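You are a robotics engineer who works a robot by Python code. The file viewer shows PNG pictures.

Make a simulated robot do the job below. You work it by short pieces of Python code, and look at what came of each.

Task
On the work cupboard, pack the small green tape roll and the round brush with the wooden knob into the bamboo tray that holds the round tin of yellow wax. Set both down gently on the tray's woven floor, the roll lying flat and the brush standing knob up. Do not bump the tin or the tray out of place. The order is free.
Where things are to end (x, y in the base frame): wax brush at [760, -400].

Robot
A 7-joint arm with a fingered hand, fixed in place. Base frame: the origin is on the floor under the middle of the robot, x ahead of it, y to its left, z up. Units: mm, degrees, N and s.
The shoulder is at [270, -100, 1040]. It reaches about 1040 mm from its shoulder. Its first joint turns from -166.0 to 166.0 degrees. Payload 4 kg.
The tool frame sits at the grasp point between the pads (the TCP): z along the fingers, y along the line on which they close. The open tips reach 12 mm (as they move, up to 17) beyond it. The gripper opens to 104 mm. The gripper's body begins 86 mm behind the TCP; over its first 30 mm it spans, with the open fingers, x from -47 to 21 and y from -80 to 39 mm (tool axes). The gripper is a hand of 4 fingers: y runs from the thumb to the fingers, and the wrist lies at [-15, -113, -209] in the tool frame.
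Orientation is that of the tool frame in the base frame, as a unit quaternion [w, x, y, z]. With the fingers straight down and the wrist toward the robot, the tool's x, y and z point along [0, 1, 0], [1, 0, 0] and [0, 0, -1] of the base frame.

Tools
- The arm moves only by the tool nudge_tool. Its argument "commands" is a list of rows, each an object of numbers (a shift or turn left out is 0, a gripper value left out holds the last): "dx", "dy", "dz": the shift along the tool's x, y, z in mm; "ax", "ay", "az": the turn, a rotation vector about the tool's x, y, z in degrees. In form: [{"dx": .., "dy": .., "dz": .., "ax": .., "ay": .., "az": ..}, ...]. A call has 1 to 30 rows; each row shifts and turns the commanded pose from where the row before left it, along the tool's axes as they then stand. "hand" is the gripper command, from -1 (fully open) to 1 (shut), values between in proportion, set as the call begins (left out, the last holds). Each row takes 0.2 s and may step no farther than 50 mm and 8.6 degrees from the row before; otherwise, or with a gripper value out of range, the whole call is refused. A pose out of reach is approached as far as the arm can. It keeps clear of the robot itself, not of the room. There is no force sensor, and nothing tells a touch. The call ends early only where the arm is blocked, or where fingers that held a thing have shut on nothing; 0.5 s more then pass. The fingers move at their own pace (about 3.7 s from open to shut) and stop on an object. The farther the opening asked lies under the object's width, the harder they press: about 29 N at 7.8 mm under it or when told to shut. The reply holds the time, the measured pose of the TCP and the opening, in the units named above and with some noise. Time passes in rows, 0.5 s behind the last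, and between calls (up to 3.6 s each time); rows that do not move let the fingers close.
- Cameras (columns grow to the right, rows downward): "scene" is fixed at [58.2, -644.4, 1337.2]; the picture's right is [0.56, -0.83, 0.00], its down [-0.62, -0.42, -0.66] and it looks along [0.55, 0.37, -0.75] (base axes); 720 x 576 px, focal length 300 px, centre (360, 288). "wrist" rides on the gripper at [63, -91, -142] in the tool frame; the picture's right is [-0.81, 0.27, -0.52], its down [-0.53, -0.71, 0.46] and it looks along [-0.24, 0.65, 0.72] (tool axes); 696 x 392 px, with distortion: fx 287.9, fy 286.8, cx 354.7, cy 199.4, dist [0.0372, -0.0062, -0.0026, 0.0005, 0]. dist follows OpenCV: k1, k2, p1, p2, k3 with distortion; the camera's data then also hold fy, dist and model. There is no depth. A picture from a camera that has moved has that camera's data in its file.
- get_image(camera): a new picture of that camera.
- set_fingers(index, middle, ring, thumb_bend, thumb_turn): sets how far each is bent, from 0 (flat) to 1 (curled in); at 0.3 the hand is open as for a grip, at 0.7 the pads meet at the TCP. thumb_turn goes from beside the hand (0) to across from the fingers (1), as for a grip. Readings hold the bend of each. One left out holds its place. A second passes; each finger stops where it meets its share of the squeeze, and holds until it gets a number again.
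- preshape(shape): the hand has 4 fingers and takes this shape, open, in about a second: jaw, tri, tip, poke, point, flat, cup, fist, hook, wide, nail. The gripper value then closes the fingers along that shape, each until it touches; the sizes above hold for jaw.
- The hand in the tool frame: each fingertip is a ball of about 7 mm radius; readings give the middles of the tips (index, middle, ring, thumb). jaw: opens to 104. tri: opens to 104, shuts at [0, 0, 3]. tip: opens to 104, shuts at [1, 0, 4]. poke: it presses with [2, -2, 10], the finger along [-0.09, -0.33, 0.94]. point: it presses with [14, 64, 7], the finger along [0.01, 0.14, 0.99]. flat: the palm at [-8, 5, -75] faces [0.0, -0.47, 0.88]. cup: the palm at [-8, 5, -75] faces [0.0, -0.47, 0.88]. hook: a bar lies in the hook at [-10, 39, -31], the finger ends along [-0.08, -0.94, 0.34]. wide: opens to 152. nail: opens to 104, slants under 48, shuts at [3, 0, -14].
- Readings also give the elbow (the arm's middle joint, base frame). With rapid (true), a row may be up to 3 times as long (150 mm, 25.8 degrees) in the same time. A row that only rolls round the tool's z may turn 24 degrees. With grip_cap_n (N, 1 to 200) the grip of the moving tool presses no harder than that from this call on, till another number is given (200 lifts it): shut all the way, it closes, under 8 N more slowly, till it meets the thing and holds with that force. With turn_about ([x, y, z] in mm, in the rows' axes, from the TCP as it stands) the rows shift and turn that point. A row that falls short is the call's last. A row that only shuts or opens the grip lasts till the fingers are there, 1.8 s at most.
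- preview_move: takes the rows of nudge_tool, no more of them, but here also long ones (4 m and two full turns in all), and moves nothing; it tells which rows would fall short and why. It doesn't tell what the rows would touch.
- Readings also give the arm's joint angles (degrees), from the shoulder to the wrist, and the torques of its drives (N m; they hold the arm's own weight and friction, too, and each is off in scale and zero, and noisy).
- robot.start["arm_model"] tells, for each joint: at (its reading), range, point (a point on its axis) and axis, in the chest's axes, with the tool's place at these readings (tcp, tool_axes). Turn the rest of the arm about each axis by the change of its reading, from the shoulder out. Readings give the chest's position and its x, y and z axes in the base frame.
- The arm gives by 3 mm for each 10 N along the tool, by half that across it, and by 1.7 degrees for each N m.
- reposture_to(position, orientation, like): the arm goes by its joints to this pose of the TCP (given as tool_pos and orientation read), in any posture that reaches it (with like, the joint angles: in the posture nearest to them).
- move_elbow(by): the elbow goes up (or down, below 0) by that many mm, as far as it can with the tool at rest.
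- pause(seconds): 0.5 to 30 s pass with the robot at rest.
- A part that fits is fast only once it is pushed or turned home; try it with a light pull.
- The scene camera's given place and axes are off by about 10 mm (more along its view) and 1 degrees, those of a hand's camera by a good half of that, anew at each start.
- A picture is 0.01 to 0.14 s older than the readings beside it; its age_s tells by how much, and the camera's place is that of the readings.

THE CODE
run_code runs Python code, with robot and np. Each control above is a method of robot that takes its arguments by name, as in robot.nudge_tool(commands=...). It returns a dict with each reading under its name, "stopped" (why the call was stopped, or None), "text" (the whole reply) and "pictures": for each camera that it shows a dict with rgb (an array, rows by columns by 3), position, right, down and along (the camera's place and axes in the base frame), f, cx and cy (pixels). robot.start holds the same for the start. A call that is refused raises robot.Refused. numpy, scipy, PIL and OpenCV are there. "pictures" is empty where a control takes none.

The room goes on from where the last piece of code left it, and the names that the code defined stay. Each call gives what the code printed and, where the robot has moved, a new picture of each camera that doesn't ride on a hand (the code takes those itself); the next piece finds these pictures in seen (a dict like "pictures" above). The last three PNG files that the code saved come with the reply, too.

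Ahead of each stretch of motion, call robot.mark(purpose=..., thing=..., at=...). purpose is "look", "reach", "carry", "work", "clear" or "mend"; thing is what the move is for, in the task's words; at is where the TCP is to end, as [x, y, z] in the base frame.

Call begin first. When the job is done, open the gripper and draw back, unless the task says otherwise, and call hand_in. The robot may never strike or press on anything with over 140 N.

Request:
begin()

```text
The code runs in /workdir/runs/start0.
time: 0.0
tool_pos: [149.2, -467.4, 1061.1]
orientation: [-0.001, 0.707, 0.707, 0.0]
width: 103.8
shape: jaw
bend: [0.3, 0.3, 0.3, 0.3, 0.97]
fingertips: [[5.3, 57.8, 3.4], [-11.0, 59.4, 3.6], [-27.1, 59.3, 0.1], [0.3, -59.2, 2.8]]
joint angles: [123.0, 10.1, 1.3, 114.1, 31.2, 79.1, -134.1]
joint torques: [-0.36, -14.34, 0.42, -7.67, 0.52, 0.58, 0.01]
elbow: [206.0, -197.4, 1448.3]
chest position: [270.4, -0.7, 1038.8]
chest axes: [[1.0, 0.0, -0.0011], [0.0, 1.0, 0.0016], [0.0011, -0.0016, 1.0]]
at 0 s; pictures: scene
```

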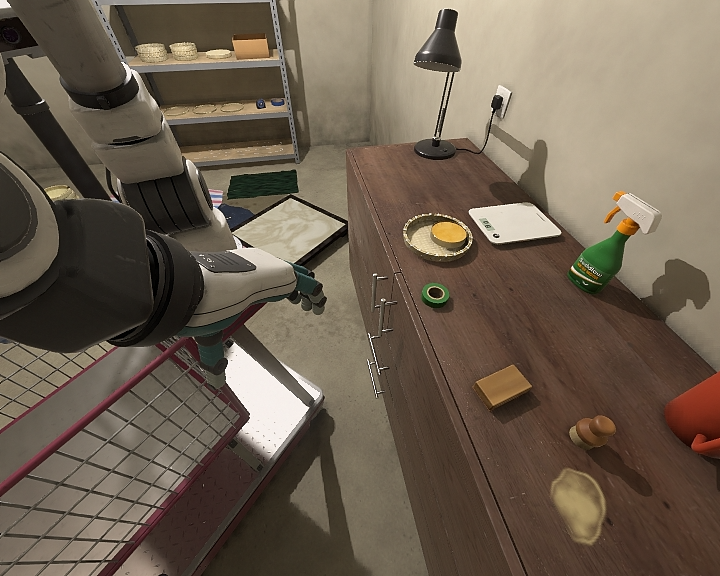

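```python
import numpy as np, json
from PIL import Image
s=robot.start
for k,v in s.items():
    if k!='pictures': print(k, v)
for k,p in s['pictures'].items():
    print(k,{a:b for a,b in p.items() if a!='rgb'})
r=robot.get_image(camera='wrist')
print(r['text'])
p=r['pictures']['wrist']; print({a:b for a,b in p.items() if a!='rgb'})
Image.fromarray(p['rgb']).save('w0.png')
w0=p
sc=s['pictures']['scene']
Image.fromarray(sc['rgb']).crop((380,180,580,330)).resize((1200,900),Image.BICUBIC).save('a.png')
Image.fromarray(sc['rgb']).crop((460,340,660,490)).resize((1200,900),Image.BICUBIC).save('b.png')
```

```text
stopped None
text time: 0.0
tool_pos: [149.2, -467.4, 1061.1]
orientation: [-0.001, 0.707, 0.707, 0.0]
width: 103.8
shape: jaw
bend: [0.3, 0.3, 0.3, 0.3, 0.97]
fingertips: [[5.3, 57.8, 3.4], [-11.0, 59.4, 3.6], [-27.1, 59.3, 0.1], [0.3, -59.2, 2.8]]
joint angles: [123.0, 10.1, 1.3, 114.1, 31.2, 79.1, -134.1]
joint torques: [-0.36, -14.34, 0.42, -7.67, 0.52, 0.58, 0.01]
elbow: [206.0, -197.4, 1448.3]
chest position: [270.4, -0.7, 1038.8]
chest axes: [[1.0, 0.0, -0.0011], [0.0, 1.0, 0.0016], [0.0011, -0.0016, 1.0]]
time 0.0
tool_pos [149.2, -467.4, 1061.1]
orientation [-0.001, 0.707, 0.707, 0.0]
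width 103.8
shape jaw
bend [0.3, 0.3, 0.3, 0.3, 0.97]
fingertips [[5.3, 57.8, 3.4], [-11.0, 59.4, 3.6], [-27.1, 59.3, 0.1], [0.3, -59.2, 2.8]]
joint angles [123.0, 10.1, 1.3, 114.1, 31.2, 79.1, -134.1]
joint torques [-0.36, -14.34, 0.42, -7.67, 0.52, 0.58, 0.01]
elbow [206.0, -197.4, 1448.3]
chest position [270.4, -0.7, 1038.8]
chest axes [[1.0, 0.0, -0.0011], [0.0, 1.0, 0.0016], [0.0011, -0.0016, 1.0]]
arm_model {'at': [122.96, 10.12, 1.33, 114.08, 31.25, 79.1, -134.12], 'range': [[-164.0, 164.0], [-84.0, 118.0], [-147.0, 147.0], [2.0, 147.0], [-164.0, 164.0], [-115.0, 115.0], [-172.0, 172.0]], 'point': [[-0.9, -98.6, -142.9], [-1.1, -98.4, 1.1], [-13.4, -116.9, 126.4], [-62.7, -193.8, 411.6], [-126.6, -297.8, 377.2], [-236.9, -478.4, 233.7], [-194.7, -478.5, 177.8]], 'axis': [[0.0011, -0.0016, -1.0], [0.839, -0.5441, 0.0017], [-0.0966, -0.1458, 0.9846], [0.8512, -0.5247, 0.0058], [-0.4315, -0.7062, -0.5613], [0.5729, -0.6952, 0.4342], [0.6027, -0.0018, -0.798]], 'slides': [False, False, False, False, False, False, False], 'tcp': [-123.2, -463.8, 24.5], 'tool_axes': [[0.0, 1.0, -0.0022], [1.0, 0.0, 0.0011], [0.0011, -0.0022, -1.0]]}
scene {'position': array([  58.2, -644.4, 1337.2]), 'right': array([ 0.5589, -0.8293,  0.    ]), 'down': array([-0.6235, -0.4202, -0.6593]), 'along': array([ 0.5467,  0.3685, -0.7519]), 'f': 300.3, 'cx': 360.0, 'cy': 288.0, 'age_s': 0.038}
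wrist {'position': array([  59.3, -406.1, 1202.2]), 'right': array([ 0.275 , -0.8112,  0.5162]), 'down': array([-0.7136, -0.532 , -0.4559]), 'along': array([ 0.6444, -0.2429, -0.7251]), 'f': 287.9, 'cx': 354.7, 'cy': 199.4, 'fy': 286.8, 'dist': array([ 0.0372, -0.0062, -0.0026,  0.0005,  0.    ]), 'model': 'radial', 'age_s': 0.031}
taken
{'position': array([  59.3, -406.1, 1202.2]), 'right': array([ 0.275 , -0.8112,  0.5162]), 'down': array([-0.7136, -0.532 , -0.4559]), 'along': array([ 0.6444, -0.2429, -0.7251]), 'f': 287.9, 'cx': 354.7, 'cy': 199.4, 'fy': 286.8, 'dist': array([ 0.0372, -0.0062, -0.0026,  0.0005,  0.    ]), 'model': 'radial', 'age_s': 0.031}
at 0 s; pictures: w0.png, a.png, b.png
```

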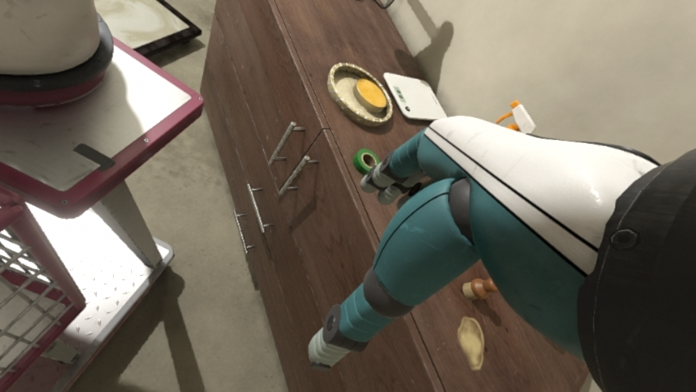

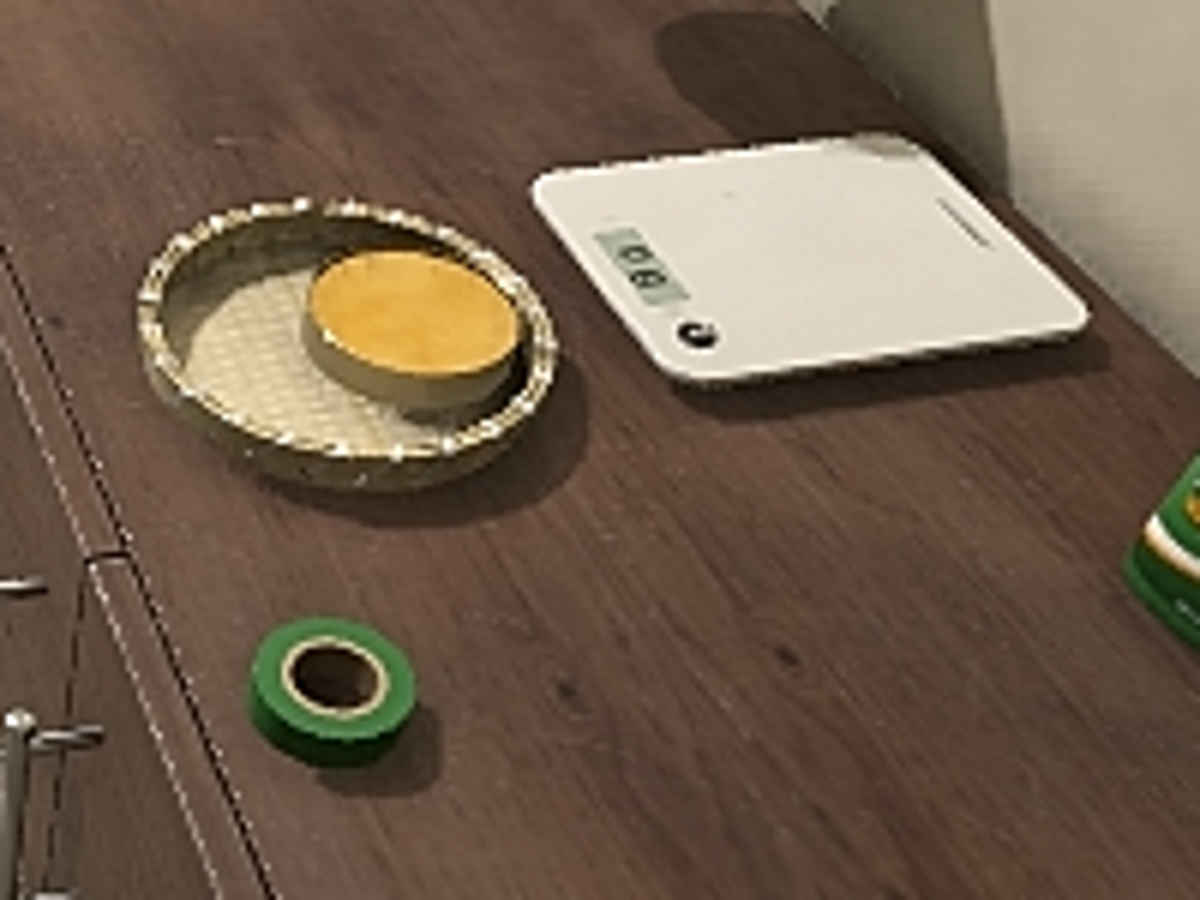

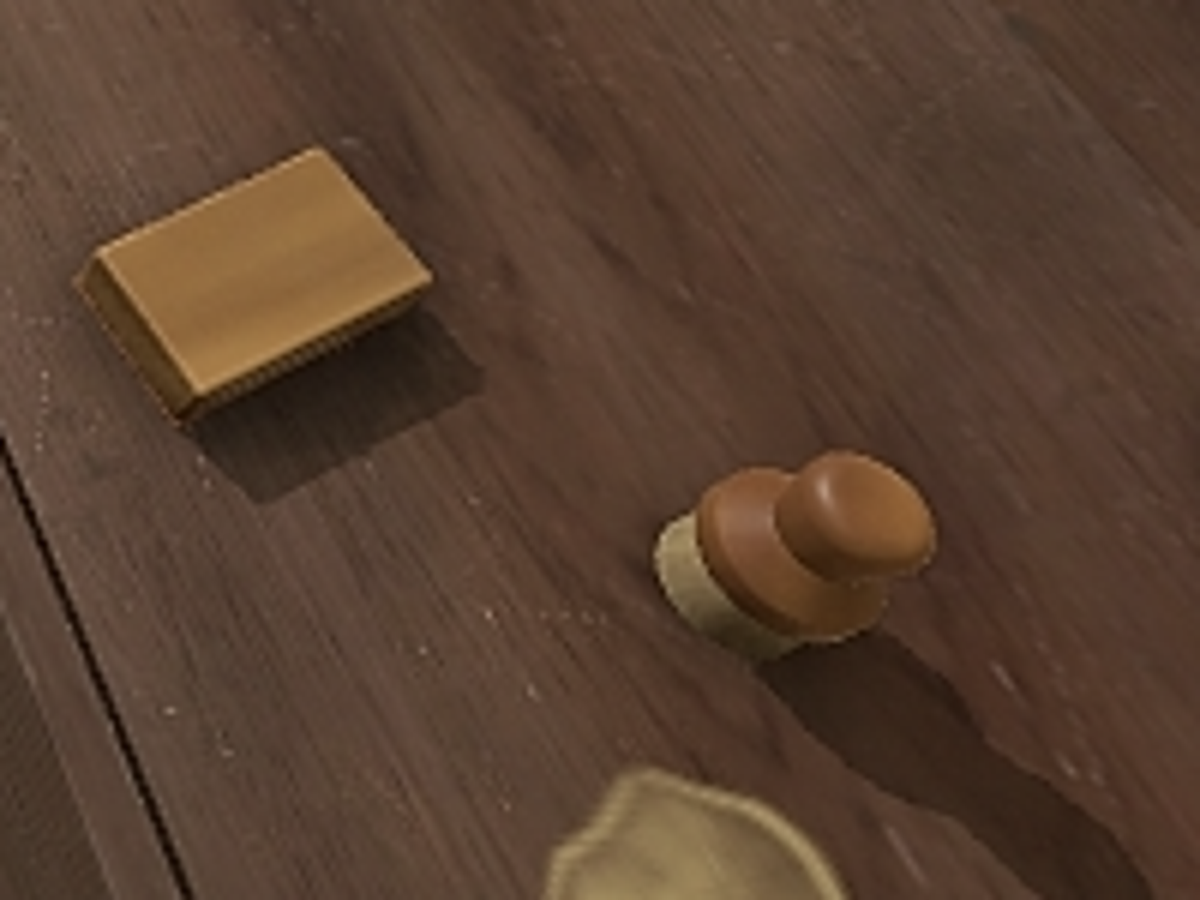

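```python
import cv2
from scipy.spatial.transform import Rotation as Rot
def ray(p,u,v):
    if 'dist' in p:
        K=np.array([[p['f'],0,p['cx']],[0,p['fy'],p['cy']],[0,0,1]])
        x,y=cv2.undistortPoints(np.array([[[u,v]]],float),K,np.array(p['dist']))[0,0]
    else:
        x=(u-p['cx'])/p['f']; y=(v-p['cy'])/p['f']
    d=x*p['right']+y*p['down']+p['along']
    return np.array(p['position'],float), d/np.linalg.norm(d)
def proj(p,X):
    X=np.atleast_2d(X)-p['position']
    c=np.stack([X@p['right'],X@p['down'],X@p['along']],1)
    if 'dist' in p:
        K=np.array([[p['f'],0,p['cx']],[0,p['fy'],p['cy']],[0,0,1]])
        return cv2.projectPoints(c,np.zeros(3),np.zeros(3),K,np.array(p['dist']))[0][:,0]
    return np.stack([p['cx']+p['f']*c[:,0]/c[:,2],p['cy']+p['f']*c[:,1]/c[:,2]],1)
def onz(p,u,v,z):
    o,d=ray(p,u,v); return o+d*(z-o[2])/d[2]
def tri(obs):
    A=np.zeros((3,3));b=np.zeros(3);R=[ray(*o) for o in obs]
    for o,d in R:
        M=np.eye(3)-np.outer(d,d);A+=M;b+=M@o
    X=np.linalg.solve(A,b)
    return X,[round(float(np.linalg.norm(np.cross(X-o,d))),1) for o,d in R]
def crop(p,box,name,k=6):
    im=Image.fromarray(p['rgb']).crop(box); im.resize((im.width*k,im.height*k),Image.BICUBIC).save(name)
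crop(w0,(300,40,460,200),'a.png')
crop(w0,(420,250,540,380),'b.png')
print(tri([(sc,449,232),(w0,372,93)]))
print(tri([(sc,436,293),(w0,368,159)]))
```

```text
(array([ 750.84744889, -476.81189414,  809.58814681]), [1.6, 1.6])
(array([ 538.63813897, -536.69843692,  797.7701034 ]), [1.0, 1.0])
at 0 s; pictures: a.png, b.png
```

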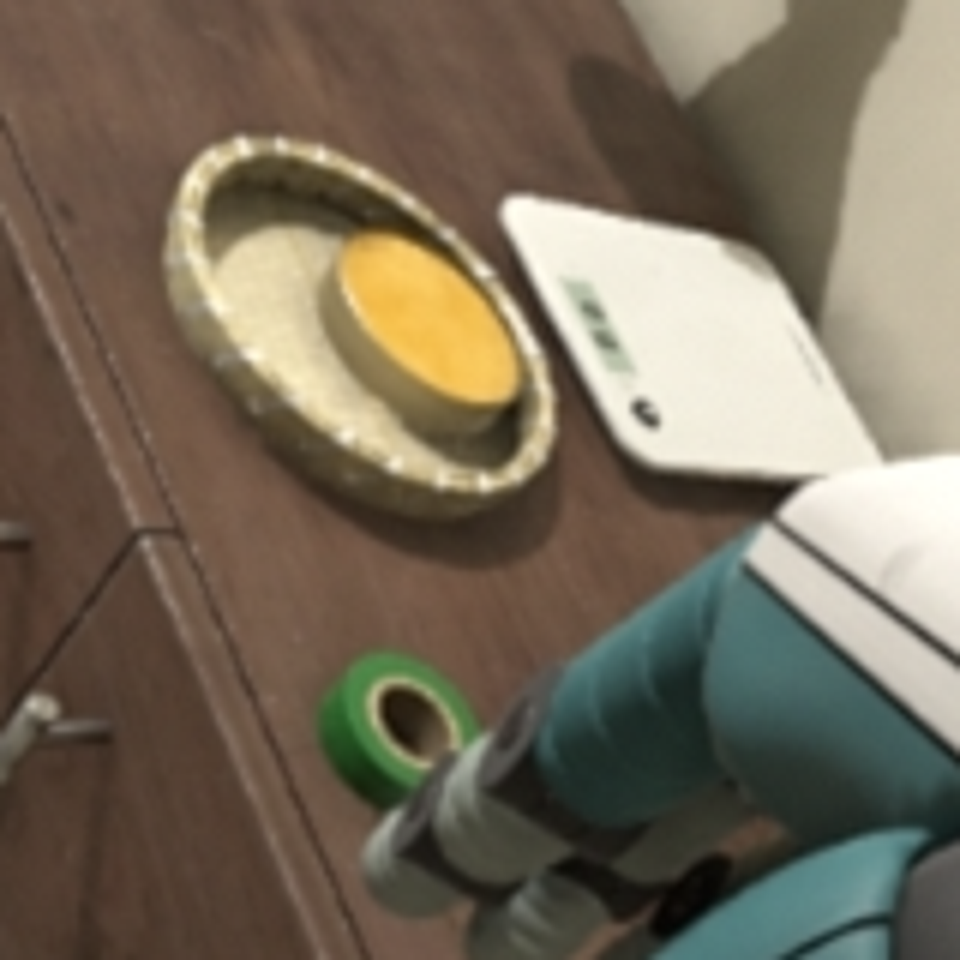

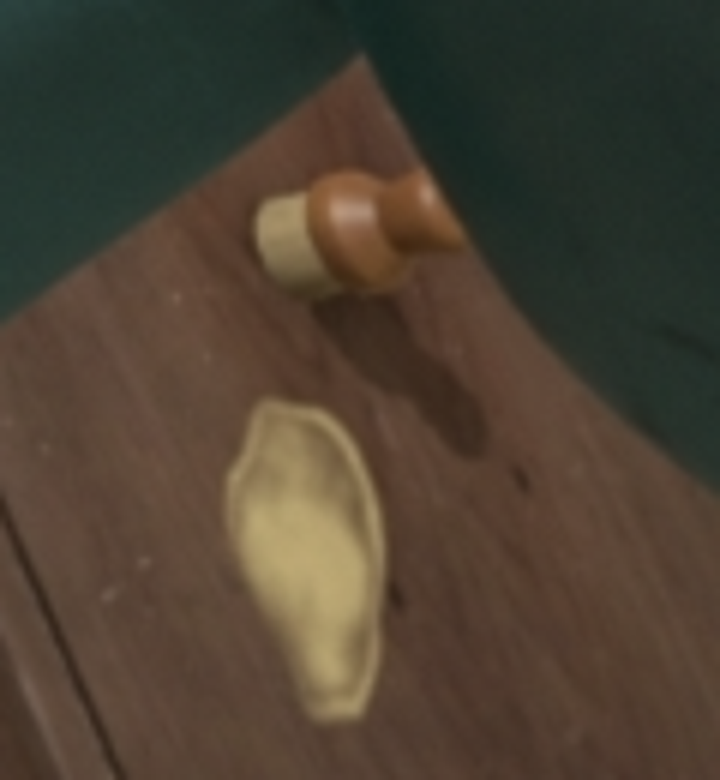

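```python
print('gap',tri([(sc,401.3,272.5),(w0,330,128.7)]))
print('stain',tri([(sc,566.7,468),(w0,464.7,316.7)]))
print('knot',tri([(sc,380+57/6,180+321/6),(w0,300+68/6,40+210/6)]))
print('button',tri([(sc,380+698/6,180+334/6),(w0,300+646/6,40+412/6)]))
print('speck',tri([(sc,460+489/6,340+614/6),(w0,420+177/6,250+297/6)]))
print('tape',tri([(sc,380+335/6,180+676/6),(w0,300+414/6,40+722/6)]))
print('tin',tri([(sc,380+414/6,180+313/6),(w0,300+428/6,40+317/6)]))
def fitc(P):
    P=np.array(P)[:,:2];A=np.c_[2*P,np.ones(len(P))];x=np.linalg.lstsq(A,(P**2).sum(1),rcond=None)[0]
    r=np.sqrt(x[2]+x[0]**2+x[1]**2);return x[:2].round(1),round(r,1),np.round(np.std(np.linalg.norm(P-x[:2],axis=1)),2)
rimS=[(148,300),(180,243),(260,209),(345,208),(400,217),(480,255),(535,315),(545,360),(525,402),(490,430),(397,453),(285,438),(215,410),(165,360)]
rimW=[(245,145),(320,153),(400,200),(483,270),(535,360),(545,430),(487,483),(395,465),(345,435),(250,360),(195,270),(192,190)]
for z in (790,800,810,820):
    print(z,fitc([onz(sc,380+u/6,180+v/6,z) for u,v in rimS]),fitc([onz(w0,300+u/6,40+v/6,z) for u,v in rimW]))
for z in (780,800,830,850,860): print(z,onz(sc,460+865/6,340+512/6,z),onz(sc,460+735/6,340+585/6,z))
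for n,(u,v) in dict(block=(503,385),bottle=(587,280),can=(700,420),lamp=(434,150),scale=(515,222),c1=(346,150),c2=(467,138),c3=(510,575),c4=(719,372)).items(): print(n,onz(sc,u,v,780).round())
```

```text
gap (array([ 559.5797866 , -433.22591231,  788.72240475]), [0.3, 0.3])
stain (array([ 335.19525842, -868.86089551,  770.10193102]), [1.2, 1.2])
knot (array([ 668.04570053, -334.55848858,  796.97874457]), [0.7, 0.7])
button (array([ 820.51132781, -590.55635701,  800.48685993]), [2.3, 2.3])
speck (array([ 353.04997755, -825.9229417 ,  769.06264045]), [1.0, 1.0])
tape (array([ 532.38995478, -537.85662738,  803.45803265]), [0.6, 0.6])
tin (array([ 755.31013576, -475.77706266,  805.97319206]), [1.4, 1.4])
790 (array([ 753.9, -443.8]), np.float64(93.9), np.float64(0.7)) (array([ 758.2, -456.8]), np.float64(92.9), np.float64(1.47))
800 (array([ 741.1, -447.5]), np.float64(92.2), np.float64(0.69)) (array([ 741.2, -455.5]), np.float64(90.6), np.float64(1.43))
810 (array([ 728.4, -451.2]), np.float64(90.5), np.float64(0.67)) (array([ 724.3, -454.3]), np.float64(88.4), np.float64(1.4))
820 (array([ 715.7, -454.8]), np.float64(88.8), np.float64(0.66)) (array([ 707.3, -453.1]), np.float64(86.1), np.float64(1.36))
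780 [ 436.92093407 -907.78964061  780.        ] [ 393.72155658 -879.19189762  780.        ]
800 [ 423.32721785 -898.33559751  800.        ] [ 381.6784282  -870.76433489  800.        ]
830 [ 402.93664351 -884.15453287  830.        ] [ 363.61373564 -858.1229908   830.        ]
850 [ 389.34292728 -874.70048978  850.        ] [ 351.57060726 -849.69542807  850.        ]
860 [ 382.54606917 -869.97346823  860.        ] [ 345.54904307 -845.4816467   860.        ]
block [ 411. -738.  780.]
bottle [ 806. -832.  780.]
can [  543. -1048.   780.]
lamp [1263. -201.  780.]
scale [ 951. -614.  780.]
c1 [1060.  101.  780.]
c2 [1452. -271.  780.]
c3 [ 151. -825.  780.]
c4 [  677. -1085.   780.]
at 0 s; pictures: none, as the robot has not moved
```

```python
def Rq(q): return Rot.from_quat([q[1],q[2],q[3],q[0]]).as_matrix()
def Ryaw(a):
    a=np.radians(a); y=np.array([np.cos(a),np.sin(a),0]); z=np.array([0,0,-1.]); return np.stack([np.cross(y,z),y,z],1)
cmdP=np.array(s['tool_pos'],float); cmdR=Rq(s['orientation']); last=s
def rows_from(P0,R0,poses):
    rows=[]
    for P,R in poses:
        d=R0.T@(P-P0); a=Rot.from_matrix(R0.T@R).as_rotvec(degrees=True)
        rows.append(dict(zip(['dx','dy','dz','ax','ay','az'],[float(x) for x in np.r_[d,a]]))); P0,R0=P,R
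    return rows
def path(P0,R0,ctrl,R1,step=35,astep=7,ease=True,nmin=1):
    # bezier through control points, eased in time
    C=np.array([P0]+list(ctrl),float); ts=np.linspace(0,1,400)
    def bez(t):
        B=C.copy()
        while len(B)>1: B=B[:-1]*(1-t)+B[1:]*t
        return B[0]
    pts=np.array([bez(t) for t in ts]); L=np.r_[0,np.cumsum(np.linalg.norm(np.diff(pts,axis=0),axis=1))]+np.arange(400)*1e-9
    rv=Rot.from_matrix(R0.T@R1).as_rotvec(); ang=np.degrees(np.linalg.norm(rv))
    k=1.3 if ease else 1
    n=max(nmin,int(np.ceil(k*max(L[-1]/step,ang/astep))))
    out=[]
    for i in range(1,n+1):
        t=i/n; f=0.4*t+0.6*(3*t*t-2*t**3) if ease else t
        out.append((np.array([np.interp(f*L[-1],L,pts[:,j]) for j in range(3)]),R0@Rot.from_rotvec(rv*f).as_matrix()))
    return out
def send(poses,**kw):
    global cmdP,cmdR,last
    r=robot.nudge_tool(commands=rows_from(cmdP,cmdR,poses),**kw)
    cmdP,cmdR=poses[-1]; last=r; print(r['text']); print('cmd',cmdP.round(1),'stopped',r['stopped']); return r
def go(ctrl,R1=None,step=45,astep=8,nmin=1,**kw):
    return send(path(cmdP,cmdR,ctrl,cmdR if R1 is None else R1,step,astep,nmin=nmin),**kw)
W=[dict(w0,P=np.array(s['tool_pos']),R=Rq(s['orientation']),tips=s['fingertips'])]
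def shot(k=2):
    r=robot.get_image(camera='wrist'); p=dict(r['pictures']['wrist'],P=np.array(last['tool_pos']),R=Rq(last['orientation']),tips=last['fingertips'])
    W.append(p); crop(p,(0,0,696,392),f'w{len(W)-1}.png',k); return p
print(robot.get_image(camera='wrist').keys())
pl=[(np.array([400,-520,960.]),Ryaw(0)),(np.array([535,-538,880.]),Ryaw(15)),(np.array([535,-538,800.]),Ryaw(15)),(np.array([697,-433,880.]),Ryaw(67)),(np.array([697,-433,805.]),Ryaw(67)),(np.array([697,-433,920.]),Ryaw(67)),(np.array([390,-875,920.]),Ryaw(0)),(np.array([390,-875,845.]),Ryaw(0)),(np.array([760,-400,920.]),Ryaw(0))]
print(robot.preview_move(commands=rows_from(cmdP,cmdR,pl))['text'])
```

```text
dict_keys(['stopped', 'text', 'taken', 'pictures'])
every row is in reach
fingertips at the last pose, as now bent (base frame): [[817.0, -393.0, 919.0], [818.0, -410.0, 918.0], [818.0, -427.0, 922.0], [700.0, -399.0, 920.0]]
at 0 s; pictures: scene
```

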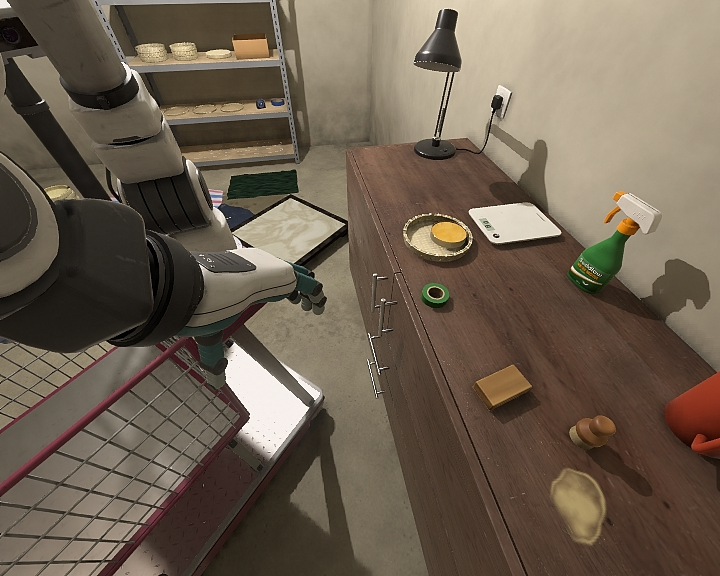

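```python
S=[sc,seen['scene']]
for i in range(4): S.append(robot.get_image(camera='scene')['pictures']['scene'])
robot.mark(purpose='reach',thing='small green tape roll',at=[535,-538,800])
r=robot.preshape(shape='tri'); print(r['text']); last=r
go([[300,-500,1030],[450,-525,950]],Ryaw(0))
shot()
```

```text
time: 0.9
tool_pos: [149.5, -465.3, 1060.5]
orientation: [-0.001, 0.707, 0.707, 0.0]
width: 102.2
shape: tri
bend: [0.31, 0.3, 0.92, 0.3, 0.97]
fingertips: [[8.6, 58.3, 2.5], [-9.2, 58.7, 3.7], [-24.8, -7.6, -49.9], [0.3, -59.2, 2.8]]
joint angles: [123.0, 10.1, 1.3, 114.2, 31.2, 79.1, -134.1]
joint torques: [-0.3, -14.12, 0.51, -7.71, 0.52, 0.52, 0.04]
elbow: [206.0, -197.4, 1448.3]
chest position: [270.4, -0.7, 1038.8]
chest axes: [[1.0, 0.0, -0.0011], [0.0, 1.0, 0.0016], [0.0011, -0.0016, 1.0]]
time: 4.1
tool_pos: [447.8, -521.8, 951.5]
orientation: [-0.001, 0.707, 0.707, 0.0]
width: 102.2
shape: tri
bend: [0.31, 0.3, 0.95, 0.3, 0.97]
fingertips: [[8.6, 58.3, 2.5], [-9.2, 58.7, 3.7], [-24.8, -7.1, -54.8], [-0.7, -59.9, 1.9]]
joint angles: [97.4, 19.1, 18.4, 122.6, 47.8, 43.2, -117.2]
joint torques: [-0.22, -15.91, 1.68, -6.69, 0.51, 0.37, 0.02]
elbow: [262.2, -274.9, 1427.2]
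joints allow a turn about the tool's z of: [50.0, -170.0]
chest position: [270.6, -1.0, 1038.8]
chest axes: [[1.0, 0.0, -0.0013], [0.0, 1.0, 0.0018], [0.0013, -0.0018, 1.0]]
cmd [ 450. -525.  950.] stopped None
at 4 s; pictures: scene, w1.png
```

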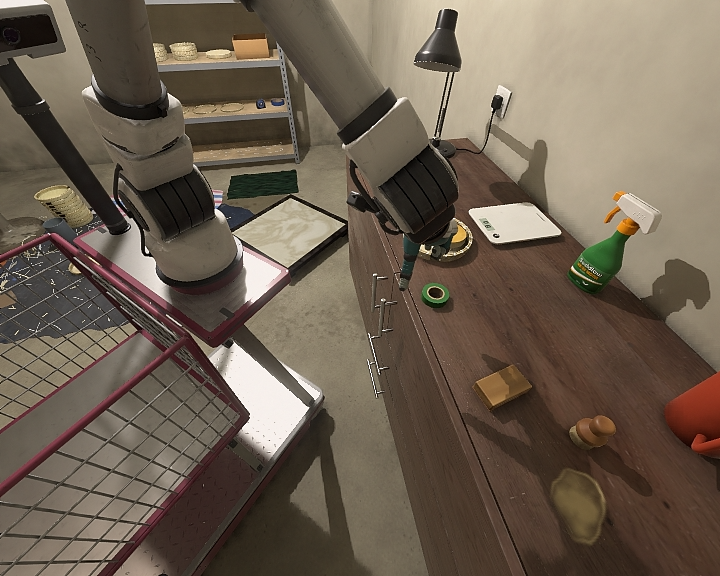

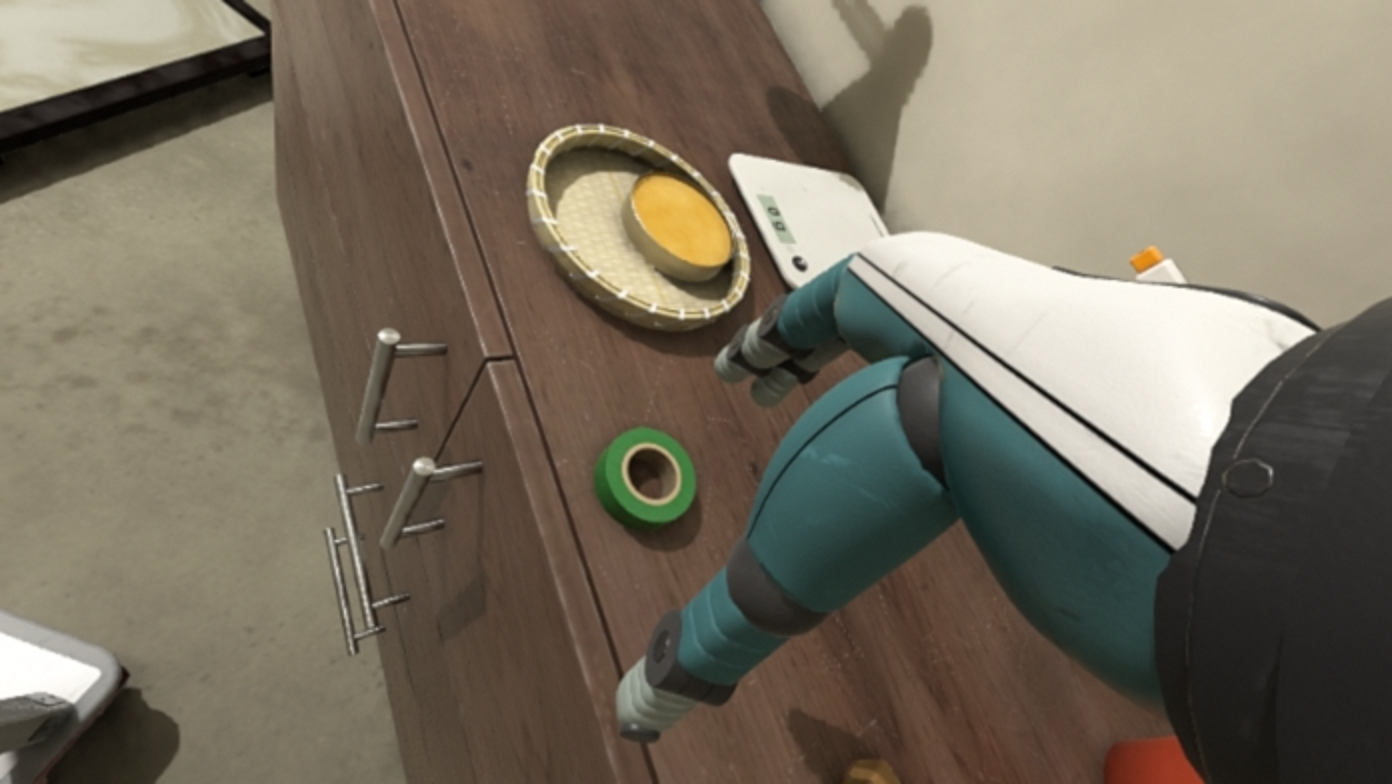

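```python
w1=W[1]
print(w1['position'], w1['R'].T@(w1['position']-w1['P']), W[0]['R'].T@(W[0]['position']-W[0]['P']))
for i in range(4):
    p=robot.get_image(camera='wrist')['pictures']['wrist']; print(p['position'],p['along'])
crop(w1,(220,50,420,190),'a.png',6)
crop(w1,(170,150,370,290),'b.png',6)
for n,a,b,c in [('gap',(401.3,272.5),(330,128.7),(257,178.5)),('knot',(380+57/6,180+321/6),(300+68/6,40+210/6),(233.5,82)),('button',(380+698/6,180+334/6),(300+646/6,40+412/6),(400,131.5)),('tape',(380+335/6,180+676/6),(300+414/6,40+722/6),(325.7,237)),('tin',(380+414/6,180+313/6),(300+428/6,40+317/6),(341,110))]:
    print(n,tri([(sc,*a),(w1,*c)]),tri([(w0,*b),(w1,*c)]))
```

```text
[ 358.3 -460.3 1094.6] [  61.70225328  -89.70225328 -142.88613543] [  61.49942423  -90.09942423 -140.88585654]
[ 358.3 -460.3 1094.6] [ 0.6425 -0.242  -0.727 ]
[ 358.3 -460.3 1094.6] [ 0.6425 -0.242  -0.727 ]
[ 358.3 -460.3 1094.6] [ 0.6425 -0.242  -0.727 ]
[ 358.3 -460.3 1094.6] [ 0.6425 -0.242  -0.727 ]
gap (array([ 568.96801701, -432.90868441,  783.4259177 ]), [4.3, 4.3]) (array([ 582.44635058, -434.14854684,  770.28559128]), [0.2, 0.2])
knot (array([ 637.53421916, -352.25005225,  829.7520249 ]), [3.9, 3.9]) (array([ 701.21036365, -330.43023591,  774.86811624]), [0.8, 0.8])
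button (array([ 814.21790391, -590.18799244,  807.06924006]), [0.3, 0.3]) (array([ 858.85982501, -602.0753676 ,  778.13686788]), [1.0, 1.0])
tape (array([ 535.83152241, -538.51153755,  804.14702241]), [2.7, 2.7]) (array([ 547.42098973, -543.11925991,  790.15064395]), [0.7, 0.7])
tin (array([ 744.91922551, -477.89339126,  816.23139344]), [0.6, 0.6]) (array([ 789.35222255, -479.83758362,  785.1023745 ]), [0.0, 0.0])
at 4 s; pictures: a.png, b.png
```

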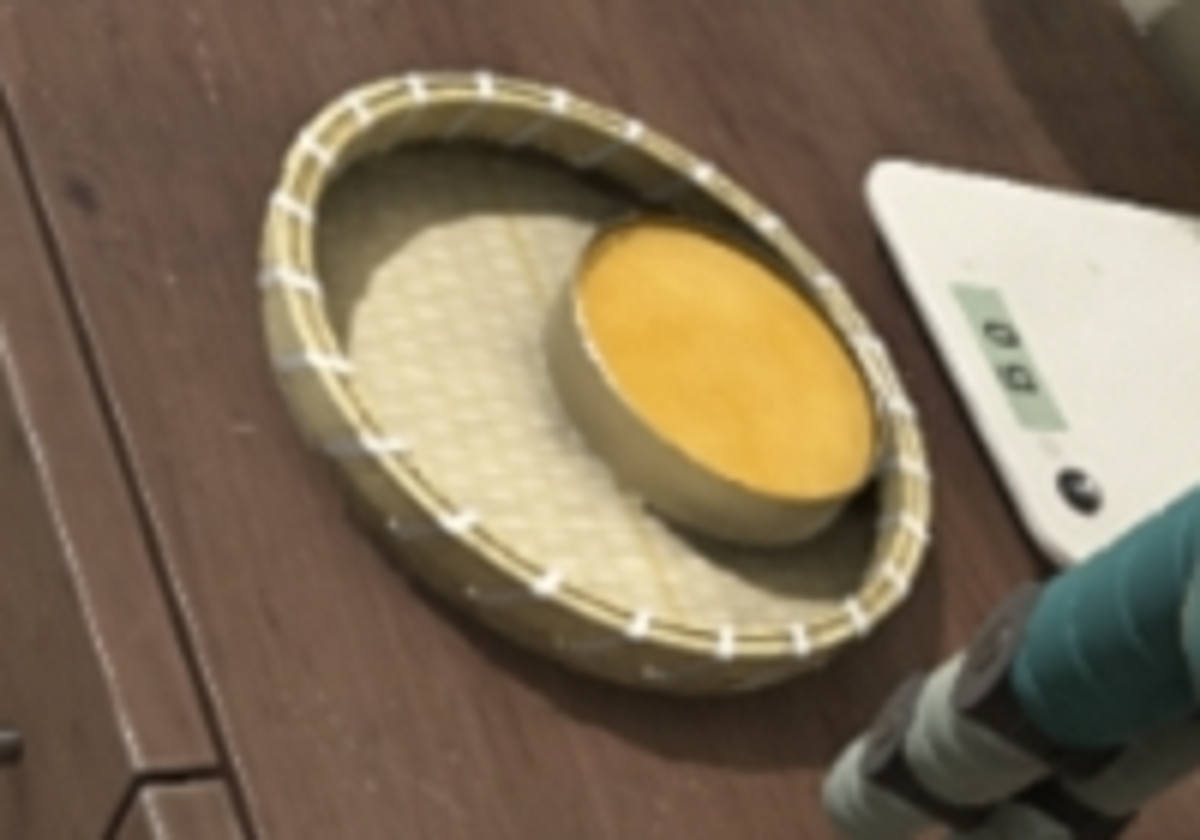

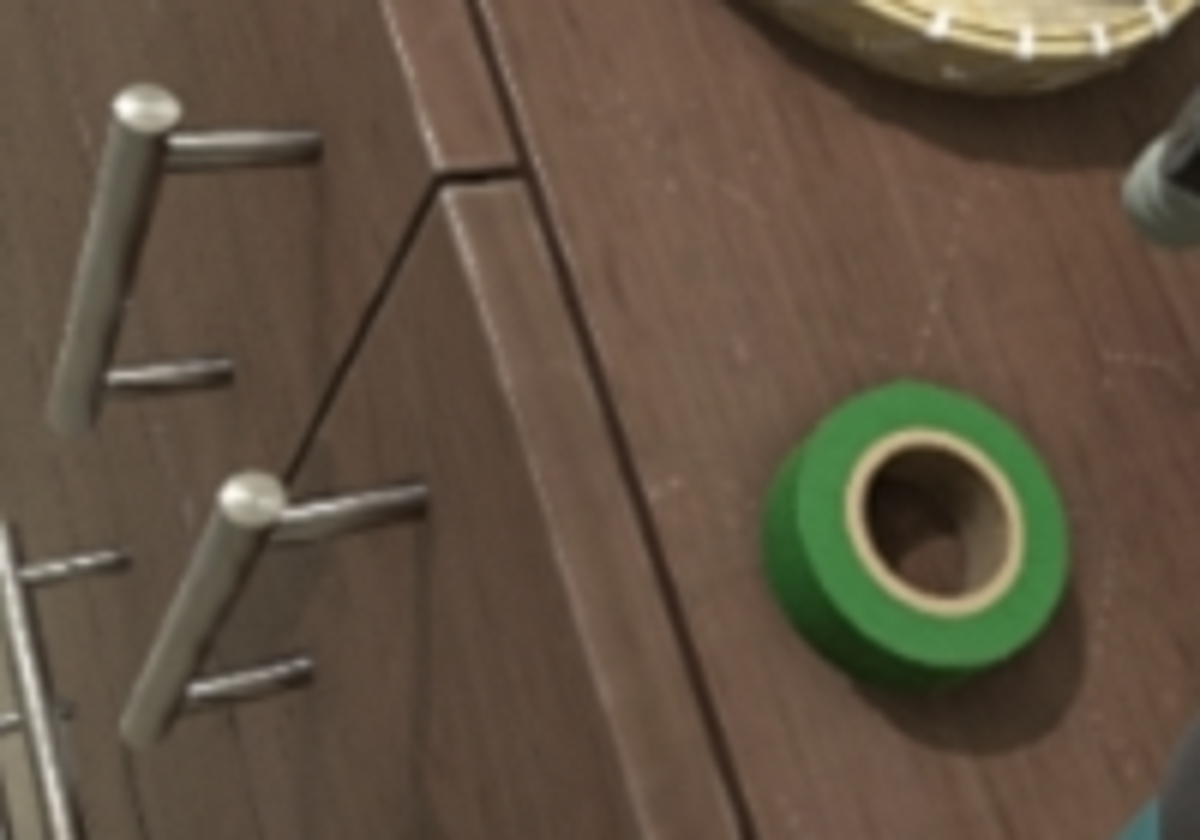

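```python
robot.mark(purpose='reach',thing='small green tape roll',at=[546,-542,792])
go([[520,-538,910],[540,-542,850]],Ryaw(15),hand=-0.62)
shot()
```

```text
time: 5.6
tool_pos: [542.9, -539.9, 853.9]
orientation: [0.0, 0.609, 0.793, -0.002]
width: 84.8
shape: tri
bend: [0.37, 0.38, 0.95, 0.38, 0.98]
fingertips: [[8.6, 49.0, 3.4], [-9.0, 48.9, 4.1], [-24.8, -7.1, -54.8], [0.0, -50.3, 3.4]]
joint angles: [88.0, 36.8, 21.4, 113.3, 43.2, 36.9, -122.3]
joint torques: [-0.2, -21.98, 3.21, -5.42, 0.47, 0.35, 0.08]
elbow: [296.2, -383.6, 1356.9]
joints allow a turn about the tool's z of: [30.0, -160.0]
chest position: [270.4, -3.0, 1039.5]
chest axes: [[1.0, 0.0, -0.0014], [0.0, 1.0, 0.0022], [0.0014, -0.0022, 1.0]]
cmd [ 540. -542.  850.] stopped None
at 6 s; pictures: scene, w2.png
```

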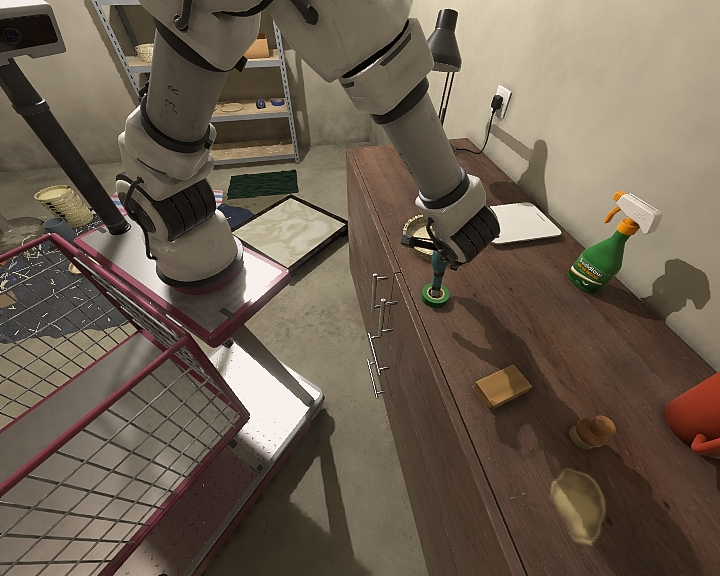

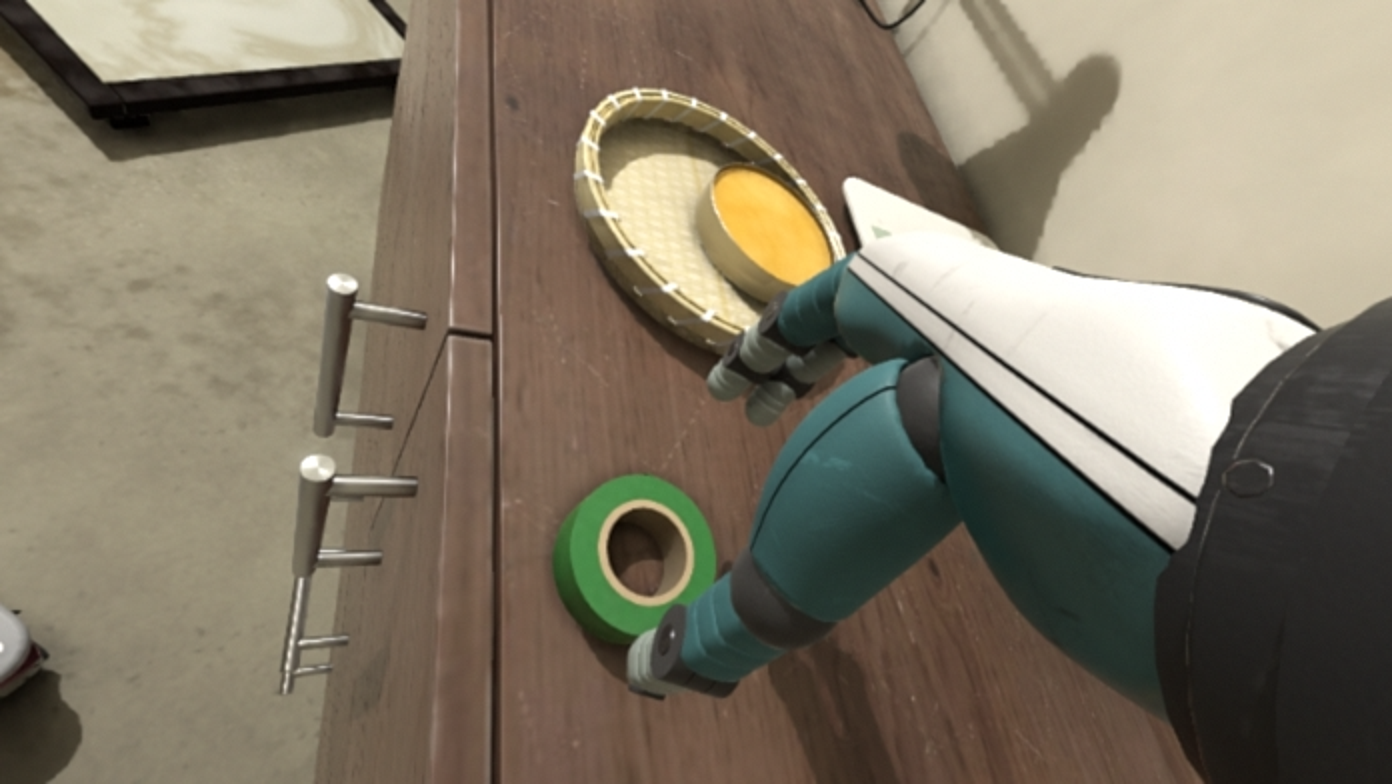

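```python
w2=W[2]
print(w2['position'], w2['R'].T@(w2['position']-w2['P']))
crop(w2,(240,35,440,185),'a.png',6)
crop(w2,(150,120,300,290),'b.png',6)
crop(w2,(260,160,420,360),'c.png',6)
for w in W:
    print(proj(w,w['P']+np.array(w['tips'])@w['R'].T).round(1).tolist())
    print((w['R'].T@np.stack([w['right'],w['down'],w['along']],1)).T.round(4).tolist())
```

```text
[ 437.5 -504.1  996. ] [  61.4387251   -93.04349917 -141.955628  ]
[[370.1, 186.4], [387.6, 196.7], [406.8, 205.9], [320.6, 357.6]]
[[-0.8105, 0.2743, -0.5177], [-0.5326, -0.713, 0.4562], [-0.2439, 0.6454, 0.7238]]
[[366.7, 184.3], [384.7, 197.4], [454.1, 256.0], [321.4, 360.5]]
[[-0.8102, 0.2768, -0.5166], [-0.5333, -0.7137, 0.4542], [-0.243, 0.6435, 0.7257]]
[[364.2, 190.7], [382.6, 204.0], [455.3, 250.7], [327.8, 333.6]]
[[-0.8088, 0.2781, -0.5181], [-0.5362, -0.7106, 0.4557], [-0.2415, 0.6463, 0.7238]]
at 6 s; pictures: a.png, b.png, c.png
```

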